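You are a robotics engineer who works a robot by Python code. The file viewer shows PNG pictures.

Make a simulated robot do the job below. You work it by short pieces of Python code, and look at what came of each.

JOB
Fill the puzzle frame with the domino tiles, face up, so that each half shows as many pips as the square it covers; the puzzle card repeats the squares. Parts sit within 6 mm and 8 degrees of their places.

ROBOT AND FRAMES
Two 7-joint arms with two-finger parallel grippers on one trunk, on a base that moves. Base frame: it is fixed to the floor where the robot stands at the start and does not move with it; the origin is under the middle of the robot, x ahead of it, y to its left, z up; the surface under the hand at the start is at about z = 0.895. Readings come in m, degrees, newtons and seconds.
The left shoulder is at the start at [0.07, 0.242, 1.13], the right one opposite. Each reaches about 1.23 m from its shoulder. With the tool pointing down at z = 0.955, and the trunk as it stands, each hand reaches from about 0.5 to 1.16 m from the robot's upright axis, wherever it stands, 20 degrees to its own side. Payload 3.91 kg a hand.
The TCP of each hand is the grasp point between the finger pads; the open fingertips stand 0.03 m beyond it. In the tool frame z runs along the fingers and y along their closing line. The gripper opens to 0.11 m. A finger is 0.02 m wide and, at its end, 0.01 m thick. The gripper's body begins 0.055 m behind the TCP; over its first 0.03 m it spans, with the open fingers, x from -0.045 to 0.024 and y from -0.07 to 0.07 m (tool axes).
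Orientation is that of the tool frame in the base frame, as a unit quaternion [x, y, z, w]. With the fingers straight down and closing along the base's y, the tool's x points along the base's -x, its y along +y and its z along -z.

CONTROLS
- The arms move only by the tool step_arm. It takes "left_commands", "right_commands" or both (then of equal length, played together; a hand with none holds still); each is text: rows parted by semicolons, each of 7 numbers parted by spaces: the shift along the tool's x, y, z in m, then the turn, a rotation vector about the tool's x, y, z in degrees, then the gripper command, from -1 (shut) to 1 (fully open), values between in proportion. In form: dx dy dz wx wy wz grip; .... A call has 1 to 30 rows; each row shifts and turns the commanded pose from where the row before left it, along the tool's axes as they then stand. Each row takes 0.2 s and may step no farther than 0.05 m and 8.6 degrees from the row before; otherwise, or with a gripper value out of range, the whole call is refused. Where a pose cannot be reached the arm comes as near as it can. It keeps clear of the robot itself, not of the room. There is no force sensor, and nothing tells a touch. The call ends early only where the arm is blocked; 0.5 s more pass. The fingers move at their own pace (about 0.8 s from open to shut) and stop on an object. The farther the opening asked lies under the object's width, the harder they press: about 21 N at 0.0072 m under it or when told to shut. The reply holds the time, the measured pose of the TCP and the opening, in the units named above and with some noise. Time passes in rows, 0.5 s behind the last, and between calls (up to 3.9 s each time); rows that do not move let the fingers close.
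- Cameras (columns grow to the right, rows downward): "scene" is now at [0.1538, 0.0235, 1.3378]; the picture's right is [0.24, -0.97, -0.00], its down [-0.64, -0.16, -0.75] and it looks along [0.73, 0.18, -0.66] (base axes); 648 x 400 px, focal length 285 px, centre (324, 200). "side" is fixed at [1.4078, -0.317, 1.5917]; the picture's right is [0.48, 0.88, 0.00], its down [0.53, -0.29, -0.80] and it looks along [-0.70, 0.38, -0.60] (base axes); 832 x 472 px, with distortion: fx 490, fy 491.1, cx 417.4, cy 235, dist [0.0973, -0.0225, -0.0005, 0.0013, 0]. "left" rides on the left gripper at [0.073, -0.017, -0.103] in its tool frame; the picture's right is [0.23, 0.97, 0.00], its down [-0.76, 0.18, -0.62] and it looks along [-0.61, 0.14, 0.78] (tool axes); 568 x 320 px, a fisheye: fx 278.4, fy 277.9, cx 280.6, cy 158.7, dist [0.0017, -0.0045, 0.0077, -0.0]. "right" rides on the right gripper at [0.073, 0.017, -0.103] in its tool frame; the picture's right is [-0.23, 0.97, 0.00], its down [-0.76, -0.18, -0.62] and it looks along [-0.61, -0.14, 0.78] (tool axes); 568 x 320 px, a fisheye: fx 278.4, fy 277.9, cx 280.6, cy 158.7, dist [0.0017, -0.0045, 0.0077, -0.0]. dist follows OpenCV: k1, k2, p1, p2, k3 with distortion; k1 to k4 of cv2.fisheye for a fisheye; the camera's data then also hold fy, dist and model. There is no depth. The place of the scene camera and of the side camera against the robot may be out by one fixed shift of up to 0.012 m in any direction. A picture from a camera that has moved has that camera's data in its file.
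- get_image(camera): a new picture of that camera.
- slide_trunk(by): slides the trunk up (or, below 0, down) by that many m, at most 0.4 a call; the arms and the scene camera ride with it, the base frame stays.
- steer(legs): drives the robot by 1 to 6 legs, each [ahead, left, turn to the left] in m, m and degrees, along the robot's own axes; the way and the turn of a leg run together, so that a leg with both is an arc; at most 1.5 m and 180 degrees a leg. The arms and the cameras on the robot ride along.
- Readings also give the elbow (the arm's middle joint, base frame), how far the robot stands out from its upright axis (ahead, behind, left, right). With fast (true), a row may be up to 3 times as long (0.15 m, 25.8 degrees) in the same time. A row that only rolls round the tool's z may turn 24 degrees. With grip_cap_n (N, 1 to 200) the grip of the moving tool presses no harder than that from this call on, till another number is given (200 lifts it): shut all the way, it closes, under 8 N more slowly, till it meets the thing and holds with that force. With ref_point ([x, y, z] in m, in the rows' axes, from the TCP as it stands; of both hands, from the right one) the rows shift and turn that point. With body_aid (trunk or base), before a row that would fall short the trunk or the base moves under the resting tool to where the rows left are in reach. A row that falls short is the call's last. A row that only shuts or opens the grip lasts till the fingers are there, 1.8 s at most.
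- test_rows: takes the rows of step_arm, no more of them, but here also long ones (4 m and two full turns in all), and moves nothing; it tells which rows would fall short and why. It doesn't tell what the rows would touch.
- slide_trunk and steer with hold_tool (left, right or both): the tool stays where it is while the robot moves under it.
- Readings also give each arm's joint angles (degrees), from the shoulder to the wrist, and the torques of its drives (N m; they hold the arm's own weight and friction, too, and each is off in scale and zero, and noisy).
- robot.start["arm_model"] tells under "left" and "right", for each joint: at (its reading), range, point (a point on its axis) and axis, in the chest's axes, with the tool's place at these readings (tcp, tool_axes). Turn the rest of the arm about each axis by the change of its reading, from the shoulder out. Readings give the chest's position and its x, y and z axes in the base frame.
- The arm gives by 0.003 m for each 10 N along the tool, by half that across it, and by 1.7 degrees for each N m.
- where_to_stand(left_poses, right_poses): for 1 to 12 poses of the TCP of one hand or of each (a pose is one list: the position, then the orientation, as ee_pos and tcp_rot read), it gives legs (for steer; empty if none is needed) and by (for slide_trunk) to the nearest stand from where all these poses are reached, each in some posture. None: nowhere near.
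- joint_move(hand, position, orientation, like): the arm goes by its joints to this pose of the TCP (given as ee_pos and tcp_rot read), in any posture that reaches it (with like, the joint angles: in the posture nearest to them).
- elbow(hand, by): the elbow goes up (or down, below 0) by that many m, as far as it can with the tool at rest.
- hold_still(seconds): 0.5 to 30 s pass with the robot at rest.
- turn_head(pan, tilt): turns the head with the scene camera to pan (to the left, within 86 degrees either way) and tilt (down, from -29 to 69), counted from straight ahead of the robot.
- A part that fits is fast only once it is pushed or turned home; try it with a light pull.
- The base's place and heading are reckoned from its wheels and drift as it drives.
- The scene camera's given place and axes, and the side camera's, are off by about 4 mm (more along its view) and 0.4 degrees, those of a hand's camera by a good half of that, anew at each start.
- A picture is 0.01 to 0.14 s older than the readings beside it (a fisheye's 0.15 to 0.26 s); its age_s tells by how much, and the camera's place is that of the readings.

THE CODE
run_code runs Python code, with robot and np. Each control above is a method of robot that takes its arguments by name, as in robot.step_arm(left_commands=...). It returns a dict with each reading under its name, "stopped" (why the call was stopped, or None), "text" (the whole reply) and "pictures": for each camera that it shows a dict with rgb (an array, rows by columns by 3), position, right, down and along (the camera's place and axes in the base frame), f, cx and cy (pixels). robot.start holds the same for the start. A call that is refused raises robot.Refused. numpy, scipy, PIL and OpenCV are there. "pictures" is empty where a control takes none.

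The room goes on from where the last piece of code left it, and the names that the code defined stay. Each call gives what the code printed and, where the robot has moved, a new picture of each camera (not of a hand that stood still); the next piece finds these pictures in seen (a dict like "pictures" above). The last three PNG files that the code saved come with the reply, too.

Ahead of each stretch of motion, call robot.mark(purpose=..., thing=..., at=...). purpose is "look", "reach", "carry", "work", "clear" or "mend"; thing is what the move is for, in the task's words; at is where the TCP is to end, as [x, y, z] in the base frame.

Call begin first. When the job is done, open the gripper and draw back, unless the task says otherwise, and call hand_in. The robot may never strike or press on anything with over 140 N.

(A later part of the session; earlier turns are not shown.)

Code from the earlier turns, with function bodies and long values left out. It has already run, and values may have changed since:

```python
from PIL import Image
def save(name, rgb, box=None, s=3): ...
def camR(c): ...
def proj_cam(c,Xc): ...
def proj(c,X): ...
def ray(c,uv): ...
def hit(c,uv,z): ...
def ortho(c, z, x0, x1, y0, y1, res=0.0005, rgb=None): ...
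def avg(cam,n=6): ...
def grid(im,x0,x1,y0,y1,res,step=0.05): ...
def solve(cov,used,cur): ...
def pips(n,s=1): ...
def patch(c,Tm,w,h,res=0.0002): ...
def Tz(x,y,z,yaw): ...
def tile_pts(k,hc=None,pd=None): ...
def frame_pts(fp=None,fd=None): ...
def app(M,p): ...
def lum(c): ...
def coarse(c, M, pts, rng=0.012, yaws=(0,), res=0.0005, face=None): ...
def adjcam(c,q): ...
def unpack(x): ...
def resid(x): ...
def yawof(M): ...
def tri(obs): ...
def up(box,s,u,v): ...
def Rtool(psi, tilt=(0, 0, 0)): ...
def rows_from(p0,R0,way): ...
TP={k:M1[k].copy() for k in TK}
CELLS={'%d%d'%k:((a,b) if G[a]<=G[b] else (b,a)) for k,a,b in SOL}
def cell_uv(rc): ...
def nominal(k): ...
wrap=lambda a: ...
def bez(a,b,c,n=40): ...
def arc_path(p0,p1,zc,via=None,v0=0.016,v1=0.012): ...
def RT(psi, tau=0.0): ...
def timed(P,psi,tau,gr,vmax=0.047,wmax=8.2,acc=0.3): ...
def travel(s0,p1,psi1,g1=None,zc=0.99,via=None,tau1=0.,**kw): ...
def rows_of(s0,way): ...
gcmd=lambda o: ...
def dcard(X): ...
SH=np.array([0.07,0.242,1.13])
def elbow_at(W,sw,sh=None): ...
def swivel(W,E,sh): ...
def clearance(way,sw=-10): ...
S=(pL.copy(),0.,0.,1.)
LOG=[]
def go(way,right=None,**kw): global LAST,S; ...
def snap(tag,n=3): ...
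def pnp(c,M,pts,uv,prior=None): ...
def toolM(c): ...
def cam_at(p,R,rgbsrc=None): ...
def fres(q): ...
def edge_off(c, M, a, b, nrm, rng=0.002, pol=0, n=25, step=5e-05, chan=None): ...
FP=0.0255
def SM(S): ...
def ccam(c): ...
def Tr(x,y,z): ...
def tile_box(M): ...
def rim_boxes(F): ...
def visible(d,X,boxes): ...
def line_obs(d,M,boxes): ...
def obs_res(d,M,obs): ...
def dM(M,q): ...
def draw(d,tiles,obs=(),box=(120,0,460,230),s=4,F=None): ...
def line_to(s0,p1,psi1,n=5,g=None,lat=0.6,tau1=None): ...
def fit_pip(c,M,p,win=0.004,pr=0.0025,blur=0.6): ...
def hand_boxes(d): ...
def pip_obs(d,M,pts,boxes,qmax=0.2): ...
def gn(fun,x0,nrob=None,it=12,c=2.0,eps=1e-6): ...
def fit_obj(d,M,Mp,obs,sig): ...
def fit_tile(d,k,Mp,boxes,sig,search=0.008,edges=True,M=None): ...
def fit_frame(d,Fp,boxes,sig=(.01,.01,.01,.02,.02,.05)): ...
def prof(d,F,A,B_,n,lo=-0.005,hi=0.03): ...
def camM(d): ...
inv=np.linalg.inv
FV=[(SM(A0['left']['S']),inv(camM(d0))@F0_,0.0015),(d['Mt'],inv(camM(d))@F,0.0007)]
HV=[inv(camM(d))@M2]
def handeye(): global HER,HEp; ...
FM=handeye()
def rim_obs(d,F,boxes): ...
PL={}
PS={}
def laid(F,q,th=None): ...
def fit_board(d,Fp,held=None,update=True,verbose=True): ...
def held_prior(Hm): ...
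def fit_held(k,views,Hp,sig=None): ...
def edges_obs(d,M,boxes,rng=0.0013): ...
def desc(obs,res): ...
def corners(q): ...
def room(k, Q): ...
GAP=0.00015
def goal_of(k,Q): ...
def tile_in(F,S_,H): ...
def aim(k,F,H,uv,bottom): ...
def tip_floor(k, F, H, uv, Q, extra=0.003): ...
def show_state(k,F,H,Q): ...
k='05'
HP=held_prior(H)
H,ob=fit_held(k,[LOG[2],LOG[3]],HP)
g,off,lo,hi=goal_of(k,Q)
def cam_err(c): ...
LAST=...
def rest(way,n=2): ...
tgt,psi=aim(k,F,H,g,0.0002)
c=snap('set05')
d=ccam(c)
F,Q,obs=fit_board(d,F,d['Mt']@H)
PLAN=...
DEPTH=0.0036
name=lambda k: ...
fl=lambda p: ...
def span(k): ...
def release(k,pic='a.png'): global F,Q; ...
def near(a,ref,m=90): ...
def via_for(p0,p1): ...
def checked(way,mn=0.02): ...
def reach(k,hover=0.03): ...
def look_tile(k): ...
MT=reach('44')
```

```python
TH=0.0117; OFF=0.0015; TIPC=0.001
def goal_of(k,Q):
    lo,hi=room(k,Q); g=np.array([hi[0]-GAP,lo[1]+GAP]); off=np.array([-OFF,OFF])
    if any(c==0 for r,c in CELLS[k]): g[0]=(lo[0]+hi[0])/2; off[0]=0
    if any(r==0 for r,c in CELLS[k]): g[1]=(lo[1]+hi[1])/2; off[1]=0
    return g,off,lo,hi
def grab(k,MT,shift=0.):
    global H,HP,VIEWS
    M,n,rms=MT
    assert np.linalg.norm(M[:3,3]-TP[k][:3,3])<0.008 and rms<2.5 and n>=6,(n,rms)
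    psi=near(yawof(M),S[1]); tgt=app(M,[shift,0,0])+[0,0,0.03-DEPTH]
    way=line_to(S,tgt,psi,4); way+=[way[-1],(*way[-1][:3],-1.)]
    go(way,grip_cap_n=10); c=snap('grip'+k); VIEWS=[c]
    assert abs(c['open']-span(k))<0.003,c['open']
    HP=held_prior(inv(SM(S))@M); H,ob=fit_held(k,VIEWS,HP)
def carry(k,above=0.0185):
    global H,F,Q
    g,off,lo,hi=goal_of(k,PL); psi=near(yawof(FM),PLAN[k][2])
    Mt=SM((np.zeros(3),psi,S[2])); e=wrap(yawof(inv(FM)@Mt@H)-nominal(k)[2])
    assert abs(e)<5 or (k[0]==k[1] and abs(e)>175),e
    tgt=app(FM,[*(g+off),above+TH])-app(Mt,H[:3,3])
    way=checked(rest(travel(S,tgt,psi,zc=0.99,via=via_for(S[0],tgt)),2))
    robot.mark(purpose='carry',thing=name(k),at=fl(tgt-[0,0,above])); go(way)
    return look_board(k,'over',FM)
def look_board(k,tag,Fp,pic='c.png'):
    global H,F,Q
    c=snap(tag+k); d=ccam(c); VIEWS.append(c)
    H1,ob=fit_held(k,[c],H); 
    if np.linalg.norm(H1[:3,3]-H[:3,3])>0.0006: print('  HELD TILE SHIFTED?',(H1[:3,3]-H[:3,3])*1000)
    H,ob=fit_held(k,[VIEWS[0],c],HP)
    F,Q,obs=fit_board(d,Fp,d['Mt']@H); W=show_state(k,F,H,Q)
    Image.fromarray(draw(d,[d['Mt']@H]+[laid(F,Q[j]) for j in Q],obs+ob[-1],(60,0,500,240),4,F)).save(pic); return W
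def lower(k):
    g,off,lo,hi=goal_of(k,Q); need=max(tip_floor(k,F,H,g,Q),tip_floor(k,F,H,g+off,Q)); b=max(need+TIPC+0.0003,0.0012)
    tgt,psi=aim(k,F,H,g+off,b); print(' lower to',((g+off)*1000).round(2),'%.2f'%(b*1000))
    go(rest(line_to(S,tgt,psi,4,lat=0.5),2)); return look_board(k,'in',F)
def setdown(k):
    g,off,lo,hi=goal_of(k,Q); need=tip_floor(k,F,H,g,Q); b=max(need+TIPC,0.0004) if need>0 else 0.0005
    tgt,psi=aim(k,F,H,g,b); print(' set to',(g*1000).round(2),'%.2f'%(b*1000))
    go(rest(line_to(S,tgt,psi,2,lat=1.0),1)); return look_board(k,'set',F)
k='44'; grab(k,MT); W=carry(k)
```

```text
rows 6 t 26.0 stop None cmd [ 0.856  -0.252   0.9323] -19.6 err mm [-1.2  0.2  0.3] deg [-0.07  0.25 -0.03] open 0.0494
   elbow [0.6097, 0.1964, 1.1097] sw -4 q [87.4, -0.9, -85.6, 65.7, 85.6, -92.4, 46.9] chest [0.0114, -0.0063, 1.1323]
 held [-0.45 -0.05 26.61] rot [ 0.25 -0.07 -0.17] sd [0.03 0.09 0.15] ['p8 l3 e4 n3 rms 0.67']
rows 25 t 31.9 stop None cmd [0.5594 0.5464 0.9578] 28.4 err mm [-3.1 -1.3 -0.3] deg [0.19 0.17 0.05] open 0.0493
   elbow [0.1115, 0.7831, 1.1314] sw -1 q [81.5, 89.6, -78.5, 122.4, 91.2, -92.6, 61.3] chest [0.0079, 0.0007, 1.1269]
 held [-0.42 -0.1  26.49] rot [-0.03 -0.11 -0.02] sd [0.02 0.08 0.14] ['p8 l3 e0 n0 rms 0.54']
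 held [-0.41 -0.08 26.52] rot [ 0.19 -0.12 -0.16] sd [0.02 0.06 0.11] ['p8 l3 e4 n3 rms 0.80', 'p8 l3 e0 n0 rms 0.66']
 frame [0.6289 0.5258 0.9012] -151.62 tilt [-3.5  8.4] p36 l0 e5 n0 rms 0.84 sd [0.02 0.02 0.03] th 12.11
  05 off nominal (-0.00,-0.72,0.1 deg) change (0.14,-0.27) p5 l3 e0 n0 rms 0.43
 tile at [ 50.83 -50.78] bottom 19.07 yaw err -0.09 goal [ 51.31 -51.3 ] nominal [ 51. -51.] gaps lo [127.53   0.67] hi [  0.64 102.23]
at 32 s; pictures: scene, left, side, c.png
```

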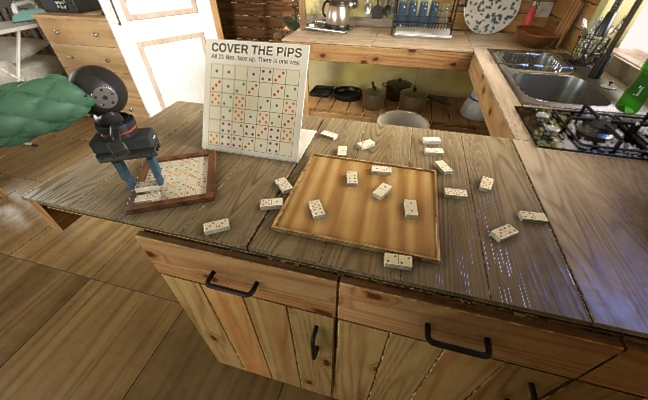

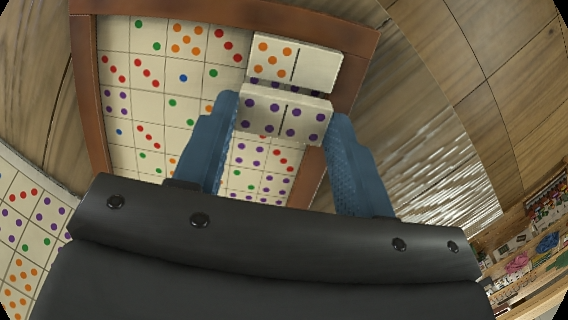

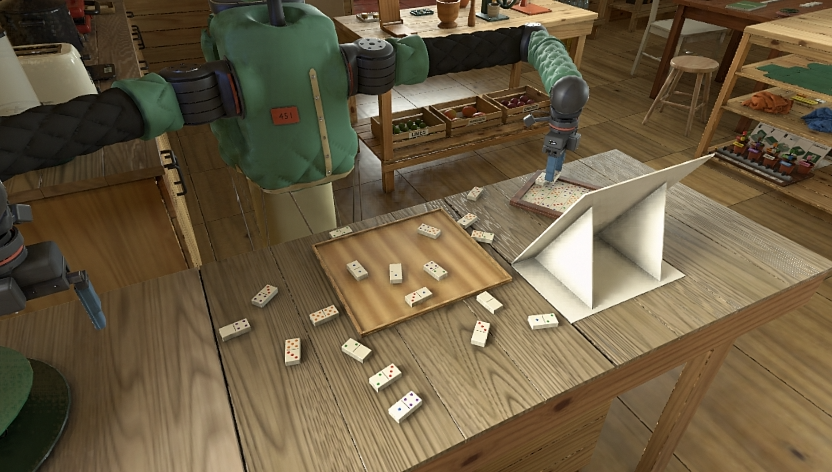

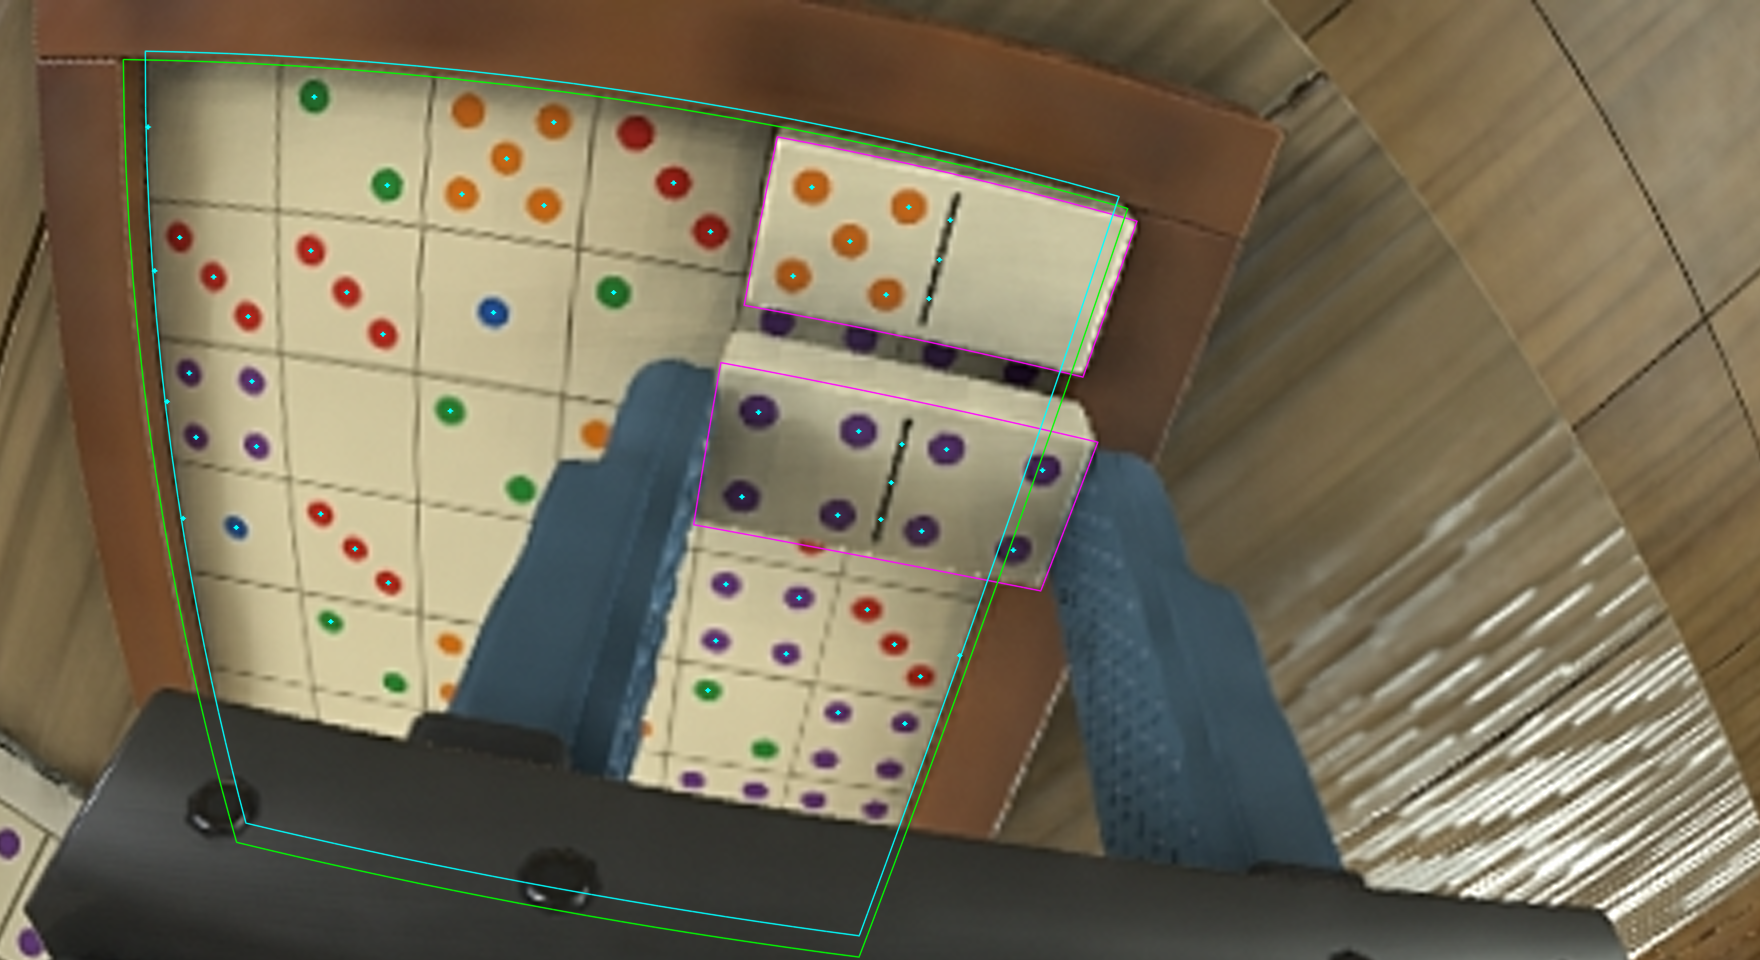

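```python
TH=0.012; THS=0.0002
W=lower(k)
g,off,lo,hi=goal_of(k,Q)
def ok_in(k,W):
    g,off,lo,hi=goal_of(k,Q); need=tip_floor(k,F,H,g,Q)
    return np.abs(W[:2,3]-g-off).max()<0.0014 and W[2,3]-TH<max(need+TIPC,0.001)+0.0013
if ok_in(k,W): W=setdown(k)
```

```text
lower to [ 49.81 -49.8 ] 1.30
rows 6 t 33.2 stop None cmd [0.5609 0.5459 0.9404] 28.5 err mm [-2.3 -0.2  1.7] deg [ 0.19  0.17 -0.04] open 0.0493
   elbow [0.1153, 0.7845, 1.1291] sw -0 q [80.2, 89.5, -79.1, 122.2, 90.2, -90.9, 61.2] chest [0.008, 0.0006, 1.1269]
 held [-0.42 -0.1  26.51] rot [ 0.01 -0.08 -0.04] sd [0.02 0.08 0.14] ['p8 l3 e0 n0 rms 0.51']
 held [-0.42 -0.08 26.54] rot [ 0.21 -0.12 -0.16] sd [0.02 0.06 0.11] ['p8 l3 e4 n3 rms 0.78', 'p8 l3 e0 n0 rms 0.62']
 frame [0.6278 0.5276 0.9009] -151.53 tilt [-3.3  8. ] p32 l0 e5 n0 rms 0.76 sd [0.02 0.01 0.03] th 12.01
 tile at [ 49.68 -47.86] bottom 1.47 yaw err -0.09 goal [ 51.32 -51.3 ] nominal [ 51. -51.] gaps lo [126.38   3.59] hi [ 1.79 99.31]
at 33 s; pictures: scene, left, side, c.png
```

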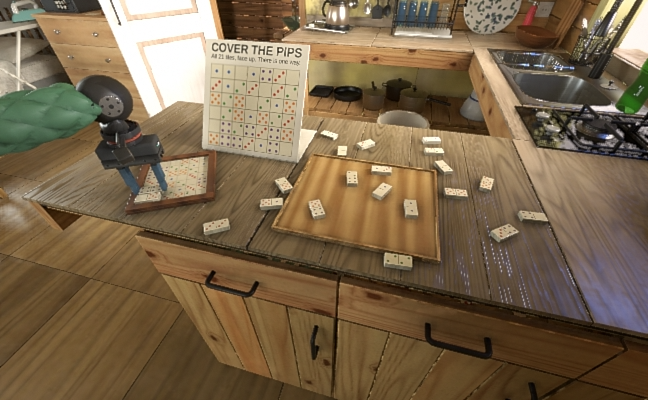

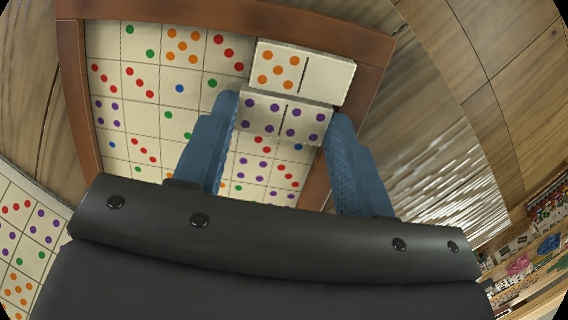

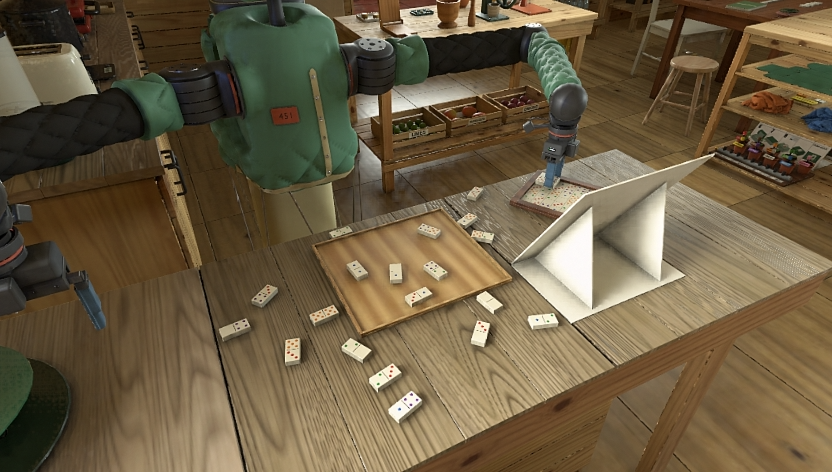

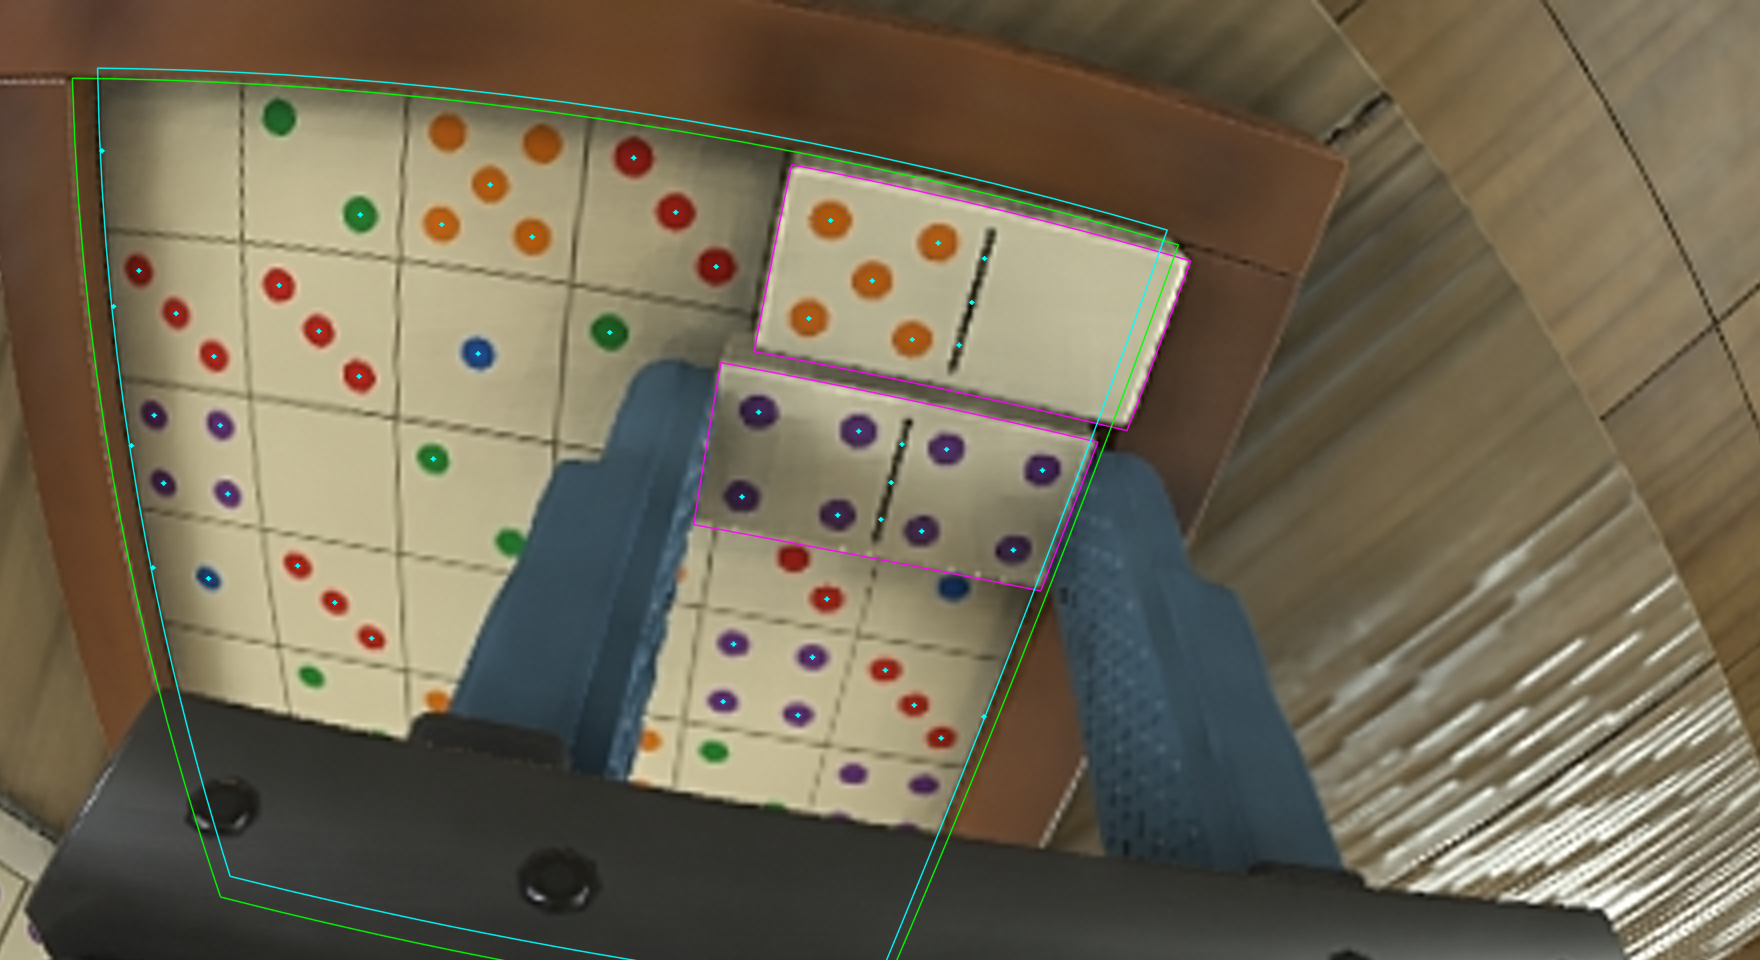

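```python
W=setdown(k)
```

```text
set to [ 51.32 -51.3 ] 0.50
rows 3 t 33.9 stop None cmd [0.5578 0.5481 0.9394] 28.6 err mm [-2.  -1.1  2.1] deg [ 0.19  0.17 -0.14] open 0.0493
   elbow [0.1087, 0.7813, 1.1304] sw 0 q [80.1, 90.0, -79.2, 122.5, 90.1, -90.7, 61.0] chest [0.0078, 0.0007, 1.1269]
 held [-0.42 -0.1  26.51] rot [-0.07 -0.03 -0.03] sd [0.02 0.08 0.14] ['p8 l3 e0 n0 rms 0.53']
 held [-0.42 -0.08 26.54] rot [ 0.16 -0.09 -0.16] sd [0.02 0.06 0.11] ['p8 l3 e4 n3 rms 0.77', 'p8 l3 e0 n0 rms 0.62']
 frame [0.6265 0.529  0.9005] -151.44 tilt [-2.6  8. ] p34 l0 e5 n0 rms 0.73 sd [0.02 0.01 0.03] th 11.99
 tile at [ 50.7  -49.49] bottom 0.87 yaw err -0.09 goal [ 51.3 -51.3] nominal [ 51. -51.] gaps lo [127.4    1.96] hi [  0.76 100.94]
at 34 s; pictures: scene, left, side, c.png
```

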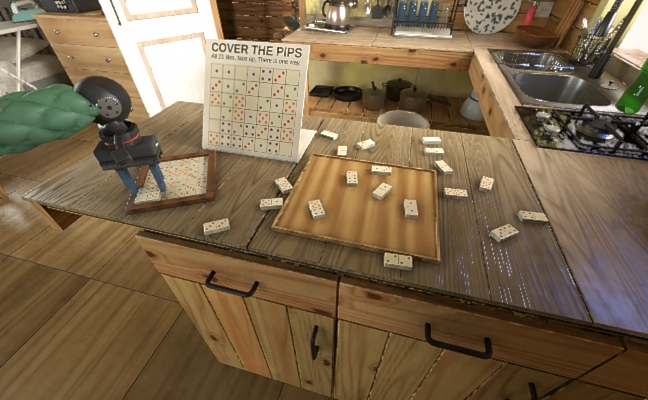

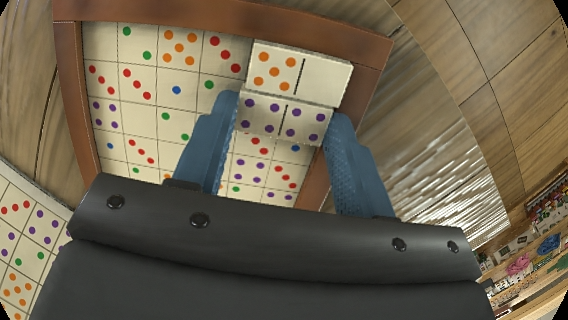

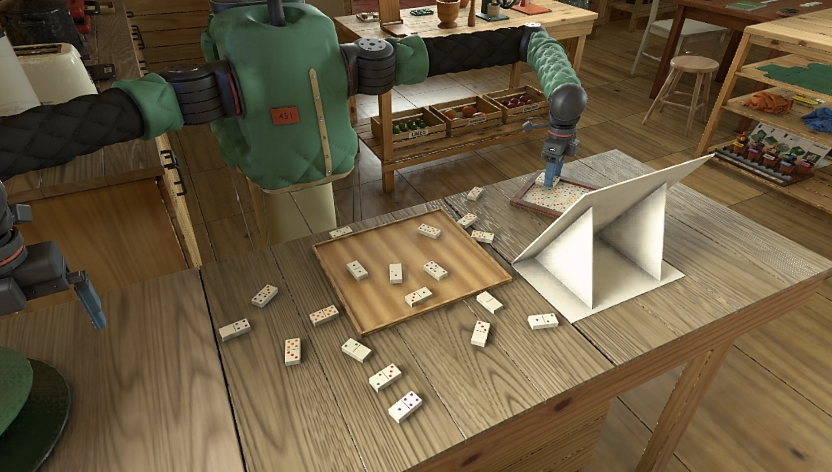

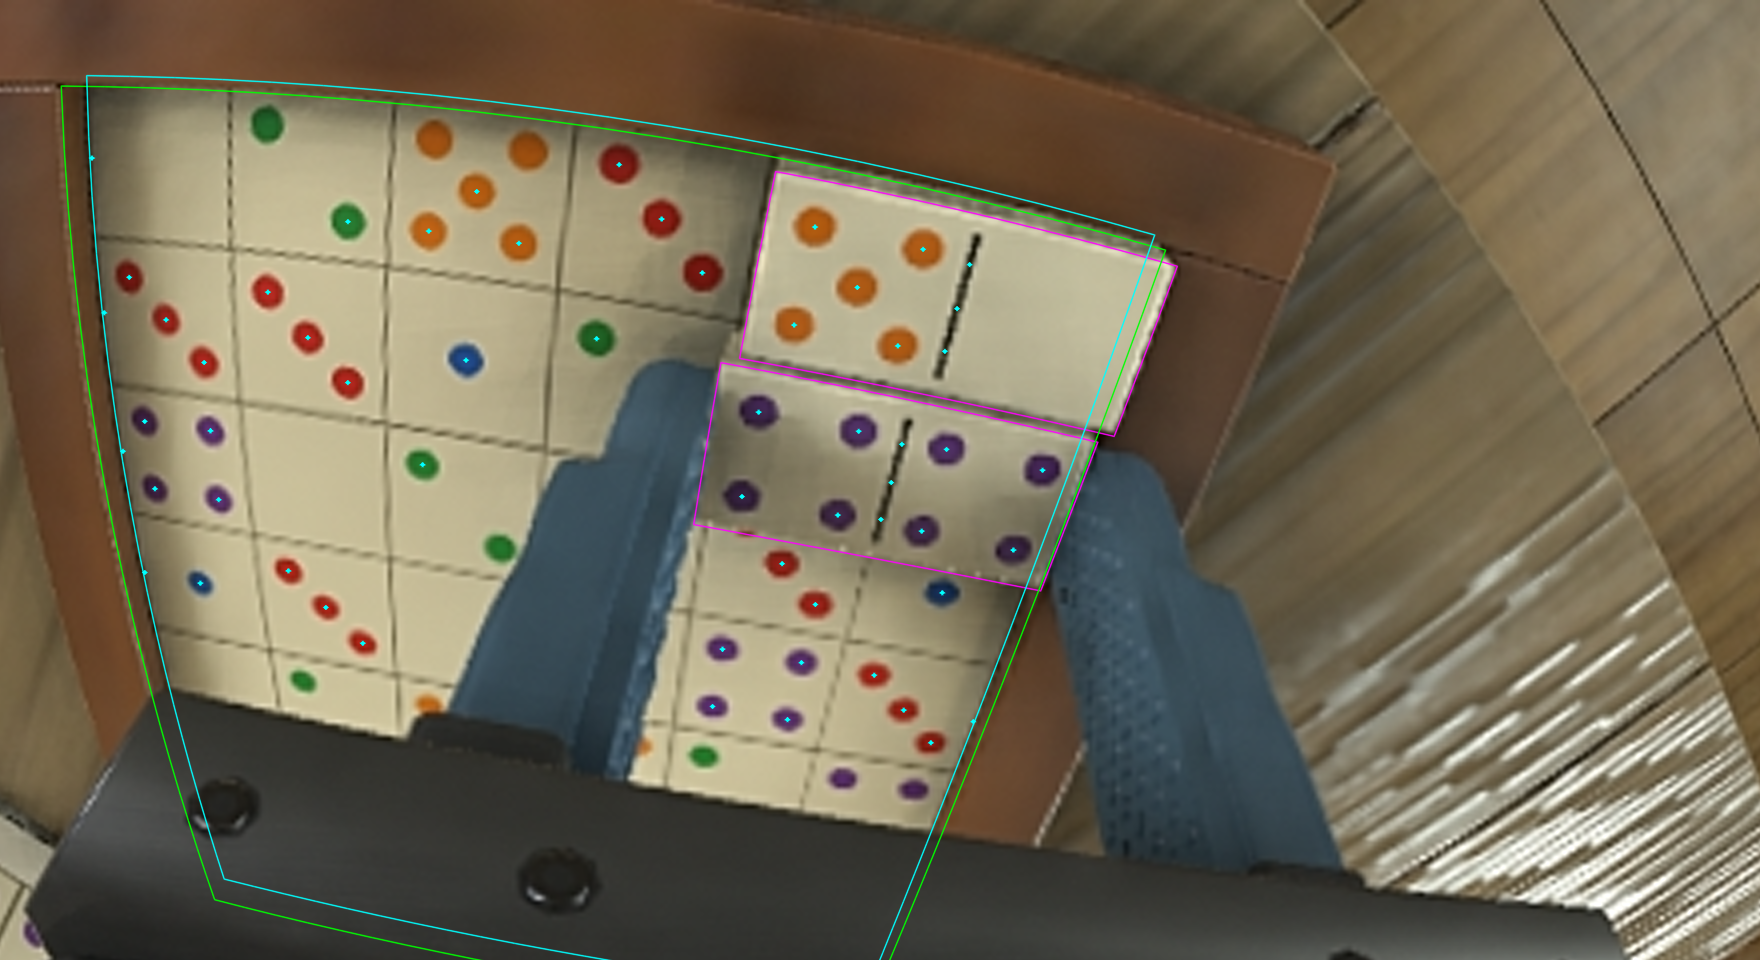

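```python
def quick(k,tag='q'):
    global F,Q
    c=snap(tag+k,2); d=ccam(c); F,Q,obs=fit_board(d,F,d['Mt']@H); return show_state(k,F,H,Q)
def wait(s=0.5):
    global LAST
    LAST=robot.hold_still(seconds=s); print('t',LAST['time'])
W=quick(k)
for i in range(2): wait(); W=quick(k)
```

```text
frame [0.6265 0.529  0.9005] -151.44 tilt [-2.6  8. ] p34 l0 e5 n0 rms 0.74 sd [0.02 0.01 0.03] th 12.00
 tile at [ 50.7  -49.49] bottom 0.87 yaw err -0.09 goal [ 51.3 -51.3] nominal [ 51. -51.] gaps lo [127.4    1.96] hi [  0.75 100.94]
t 34.4
 frame [0.6278 0.528  0.9012] -151.43 tilt [-3.5  8. ] p34 l0 e5 n0 rms 0.76 sd [0.02 0.01 0.03] th 11.97
 tile at [ 51.44 -50.97] bottom 0.26 yaw err -0.10 goal [ 51.55 -51.3 ] nominal [ 51. -51.] gaps lo [128.14   0.48] hi [  0.26 102.42]
t 34.9
 frame [0.6279 0.5281 0.9011] -151.44 tilt [-3.3  8. ] p34 l0 e5 n0 rms 0.77 sd [0.02 0.01 0.03] th 12.00
 tile at [ 51.51 -50.96] bottom 0.28 yaw err -0.10 goal [ 51.64 -51.3 ] nominal [ 51. -51.] gaps lo [128.21   0.49] hi [  0.28 102.41]
at 35 s; pictures: scene, side
```

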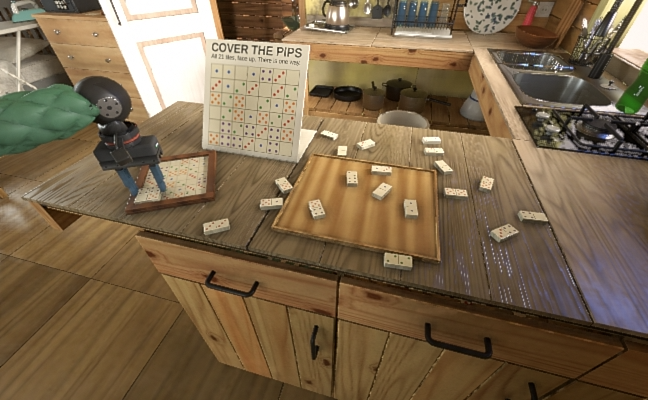

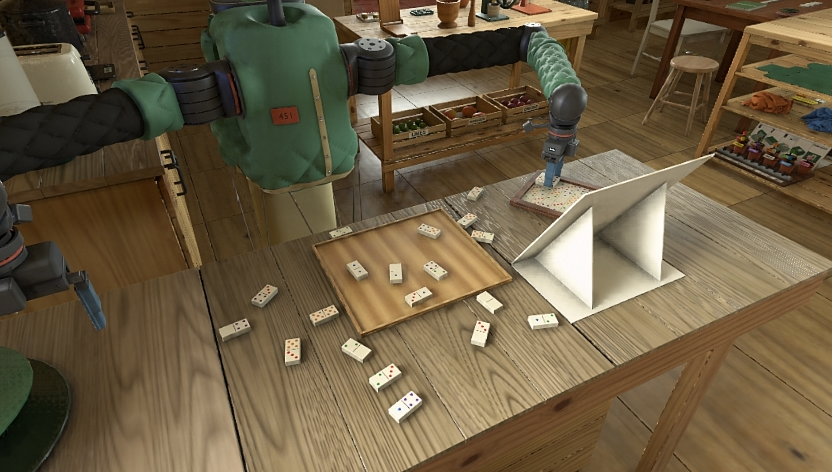

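```python
def settle():
    global LAST
    LAST=robot.hold_still(seconds=0.5)
_snap=snap
def snap(tag,n=2):
    if not tag.startswith(('q','grip')): settle()
    return _snap(tag,n)
UE,VE,LP=3.5*FP+0.00005,-3*FP-0.00015,0.02505
def lattice(k):
    r=np.mean([a for a,b in CELLS[k]]); c=np.mean([b for a,b in CELLS[k]]); return np.array([UE-(6.5-c)*LP,VE+(5.5-r)*LP])
def goal_of(k,Q):
    lo,hi=room(k,Q); la=lattice(k); off=np.array([-OFF,OFF])
    g=np.array([np.clip(la[0],hi[0]-0.00005,hi[0]+0.0005),np.clip(la[1],lo[1]-0.0005,lo[1]+0.00005)])
    if any(c==0 for r,c in CELLS[k]): g[0]=(lo[0]+hi[0])/2; off[0]=0
    if any(r==0 for r,c in CELLS[k]): g[1]=(lo[1]+hi[1])/2; off[1]=0
    return g,off,lo,hi
def ins_of(k,Q):
    g,off,lo,hi=goal_of(k,Q); return np.array([g[0] if off[0]==0 else hi[0]+off[0],g[1] if off[1]==0 else lo[1]+off[1]])
def lower(k):
    g,off,lo,hi=goal_of(k,Q); t=ins_of(k,Q); need=max(tip_floor(k,F,H,g,Q),tip_floor(k,F,H,t,Q)); b=max(need+TIPC+0.0003,0.0012)
    tgt,psi=aim(k,F,H,t,b); print(' lower to',(t*1000).round(2),'%.2f'%(b*1000))
    go(rest(line_to(S,tgt,psi,4,lat=0.5),1)); return look_board(k,'in',F)
def ok_in(k,W):
    g,off,lo,hi=goal_of(k,Q); need=tip_floor(k,F,H,g,Q)
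    return np.abs(W[:2,3]-ins_of(k,Q)).max()<0.0012 and W[2,3]-TH<max(need+TIPC,0.001)+0.0013
def go(way,right=None,**kw):
    global S,LAST
    r=robot.step_arm(left_commands=rows_of(S,way),**kw); S=way[-1]; LAST=r
    p=np.array(r['left_ee_pos'])
    print('rows',len(way),'t',r['time'],'cmd',S[0],'%.1f'%S[1],'open',r['left_opening'],'elbow',np.round(r['left_elbow'],2),'q7',r['left_joint angles'][6])
    assert r['stopped'] is None,r['text']
    return r
FV.append((SM(S),inv(camM(ccam(LOG[-1])))@F,0.0007)); HV.append(inv(camM(ccam(LOG[-1])))@SM(S)@H)
release('44'); MT=reach('13')
```

```text
rows 2 t 36.1 cmd [0.5578 0.5481 0.9394] 28.6 open 0.056 elbow [0.11 0.79 1.13] q7 60.9
 frame [0.6278 0.5279 0.9016] -151.43 tilt [-6.5  8.2] p35 l0 e5 n0 rms 0.80 sd [0.02 0.01 0.03] th 12.05
  44 off nominal (0.44,-0.02,-0.1 deg) change (-0.08,-0.06) p8 l3 e0 n0 rms 0.67
  44 gaps lo [128.14   0.43] hi [  0.28 102.47]
rows 18 t 41.1 cmd [0.7756 0.0191 0.9714] 5.6 open 0.0629 elbow [0.56 0.48 1.12] q7 75.6
 tile 13 [0.7785 0.0182 0.9103] -84.1 vs plan [ 3.  -0.9 -1.1] 0.3 p4 l3 e8 n4 rms 0.46 sd [0.03 0.14 0.28]
at 42 s; pictures: scene, left, side, a.png, b.png
```

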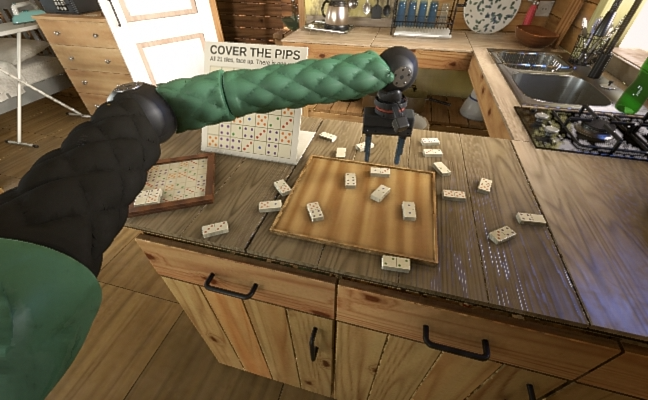

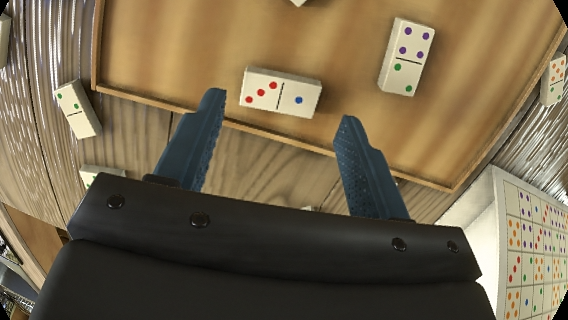

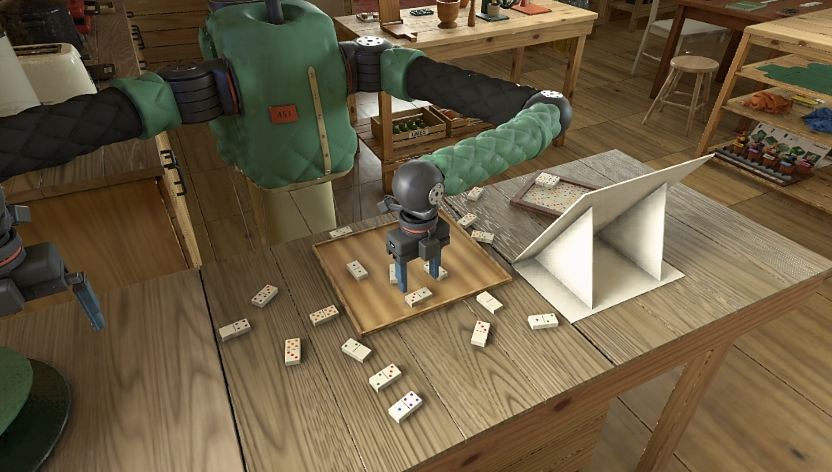

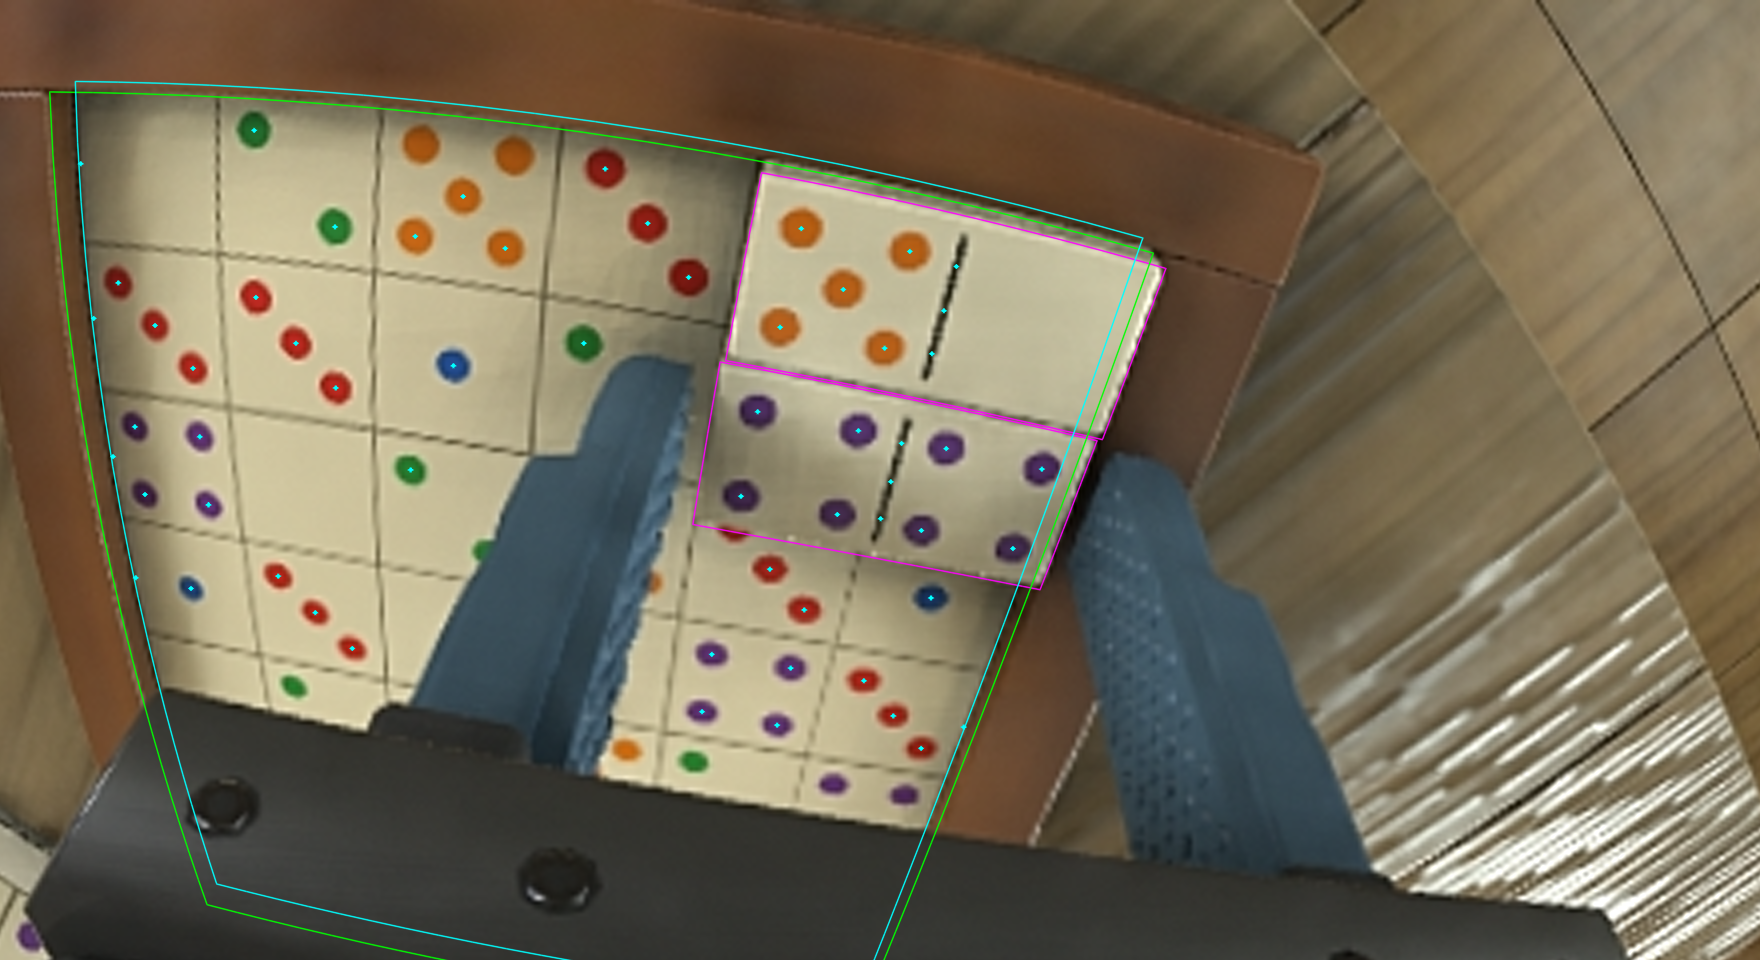

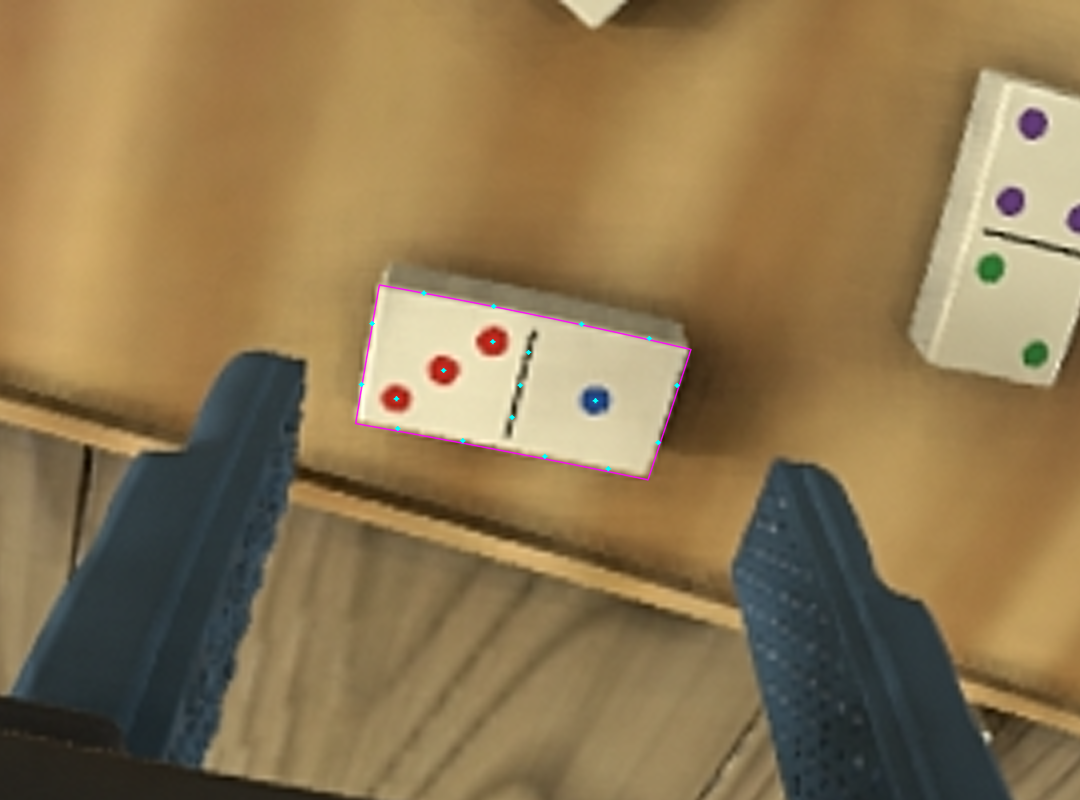

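```python
for j in TP: TP[j][:3,3]+=[0.0028,0,-0.0003]
FM=Tz(0.6278,0.5279,0.9012,np.radians(-151.45))
def place(k,MT,**kw):
    global W
    grab(k,MT,**kw); W=carry(k)
    assert np.abs(W[:2,3]-ins_of(k,Q)).max()<0.005,'hover off'
    W=lower(k)
    assert ok_in(k,W),'not as aimed'
    W=setdown(k)
k='13'; place(k,MT)
```

```text
rows 6 t 44.2 cmd [0.7785 0.0182 0.9367] 5.9 open 0.0495 elbow [0.56 0.48 1.1 ] q7 75.5
 held [ 0.36 -0.04 25.85] rot [ 0.3  -0.    0.02] sd [0.03 0.12 0.21] ['p4 l3 e3 n4 rms 0.64']
rows 19 t 48.7 cmd [0.582  0.5601 0.9576] 28.6 open 0.0495 elbow [0.13 0.78 1.13] q7 59.4
 held [ 0.43 -0.09 25.63] rot [ 0.24 -0.03  0.01] sd [0.03 0.12 0.2 ] ['p4 l3 e0 n0 rms 0.38']
 held [ 0.4  -0.06 25.74] rot [ 0.37 -0.03  0.03] sd [0.02 0.09 0.16] ['p4 l3 e3 n4 rms 0.70', 'p4 l3 e0 n0 rms 0.67']
 frame [0.6271 0.5272 0.9005] -151.73 tilt [-4.9  3.8] p43 l0 e7 n0 rms 0.86 sd [0.02 0.01 0.03] th 12.00
 tile at [ 24.35 -50.08] bottom 19.65 yaw err 0.31 goal [ 26.67 -51.6 ] nominal [ 25.5 -51. ] gaps lo [101.05   1.37] hi [  2.   101.53]
 lower to [ 24.85 -49.95] 1.30
rows 5 t 50.5 cmd [0.5818 0.5597 0.9392] 28.2 open 0.0495 elbow [0.12 0.78 1.13] q7 58.9
 held [ 0.45 -0.09 25.62] rot [ 0.24 -0.01 -0.  ] sd [0.03 0.12 0.2 ] ['p4 l3 e0 n0 rms 0.40']
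 held [ 0.4  -0.06 25.75] rot [ 0.4  -0.02  0.03] sd [0.02 0.09 0.16] ['p4 l3 e3 n4 rms 0.68', 'p4 l3 e0 n0 rms 0.65']
 frame [0.6278 0.5277 0.9004] -151.56 tilt [-6.   4.4] p37 l0 e5 n0 rms 0.60 sd [0.01 0.01 0.02] th 12.00
 tile at [ 25.57 -49.97] bottom 1.43 yaw err -0.17 goal [ 26.67 -51.6 ] nominal [ 25.5 -51. ] gaps lo [102.27   1.48] hi [  0.78 101.42]
 set to [ 26.67 -51.6 ] 0.50
rows 3 t 51.7 cmd [0.58   0.5606 0.9383] 28.4 open 0.0495 elbow [0.12 0.78 1.13] q7 58.8
 held [ 0.45 -0.09 25.6 ] rot [ 0.19 -0.02  0.01] sd [0.03 0.12 0.2 ] ['p4 l3 e0 n0 rms 0.37']
 held [ 0.4  -0.06 25.73] rot [ 0.37 -0.02  0.03] sd [0.02 0.09 0.16] ['p4 l3 e3 n4 rms 0.69', 'p4 l3 e0 n0 rms 0.65']
 frame [0.6277 0.528  0.9004] -151.40 tilt [-6.2  4.9] p38 l0 e5 n0 rms 0.67 sd [0.01 0.01 0.02] th 12.00
 tile at [ 26.53 -51.36] bottom 0.56 yaw err -0.15 goal [ 26.67 -51.6 ] nominal [ 25.5 -51. ] gaps lo [103.23   0.09] hi [ -0.02 102.81]
at 52 s; pictures: scene, left, side, c.png
```

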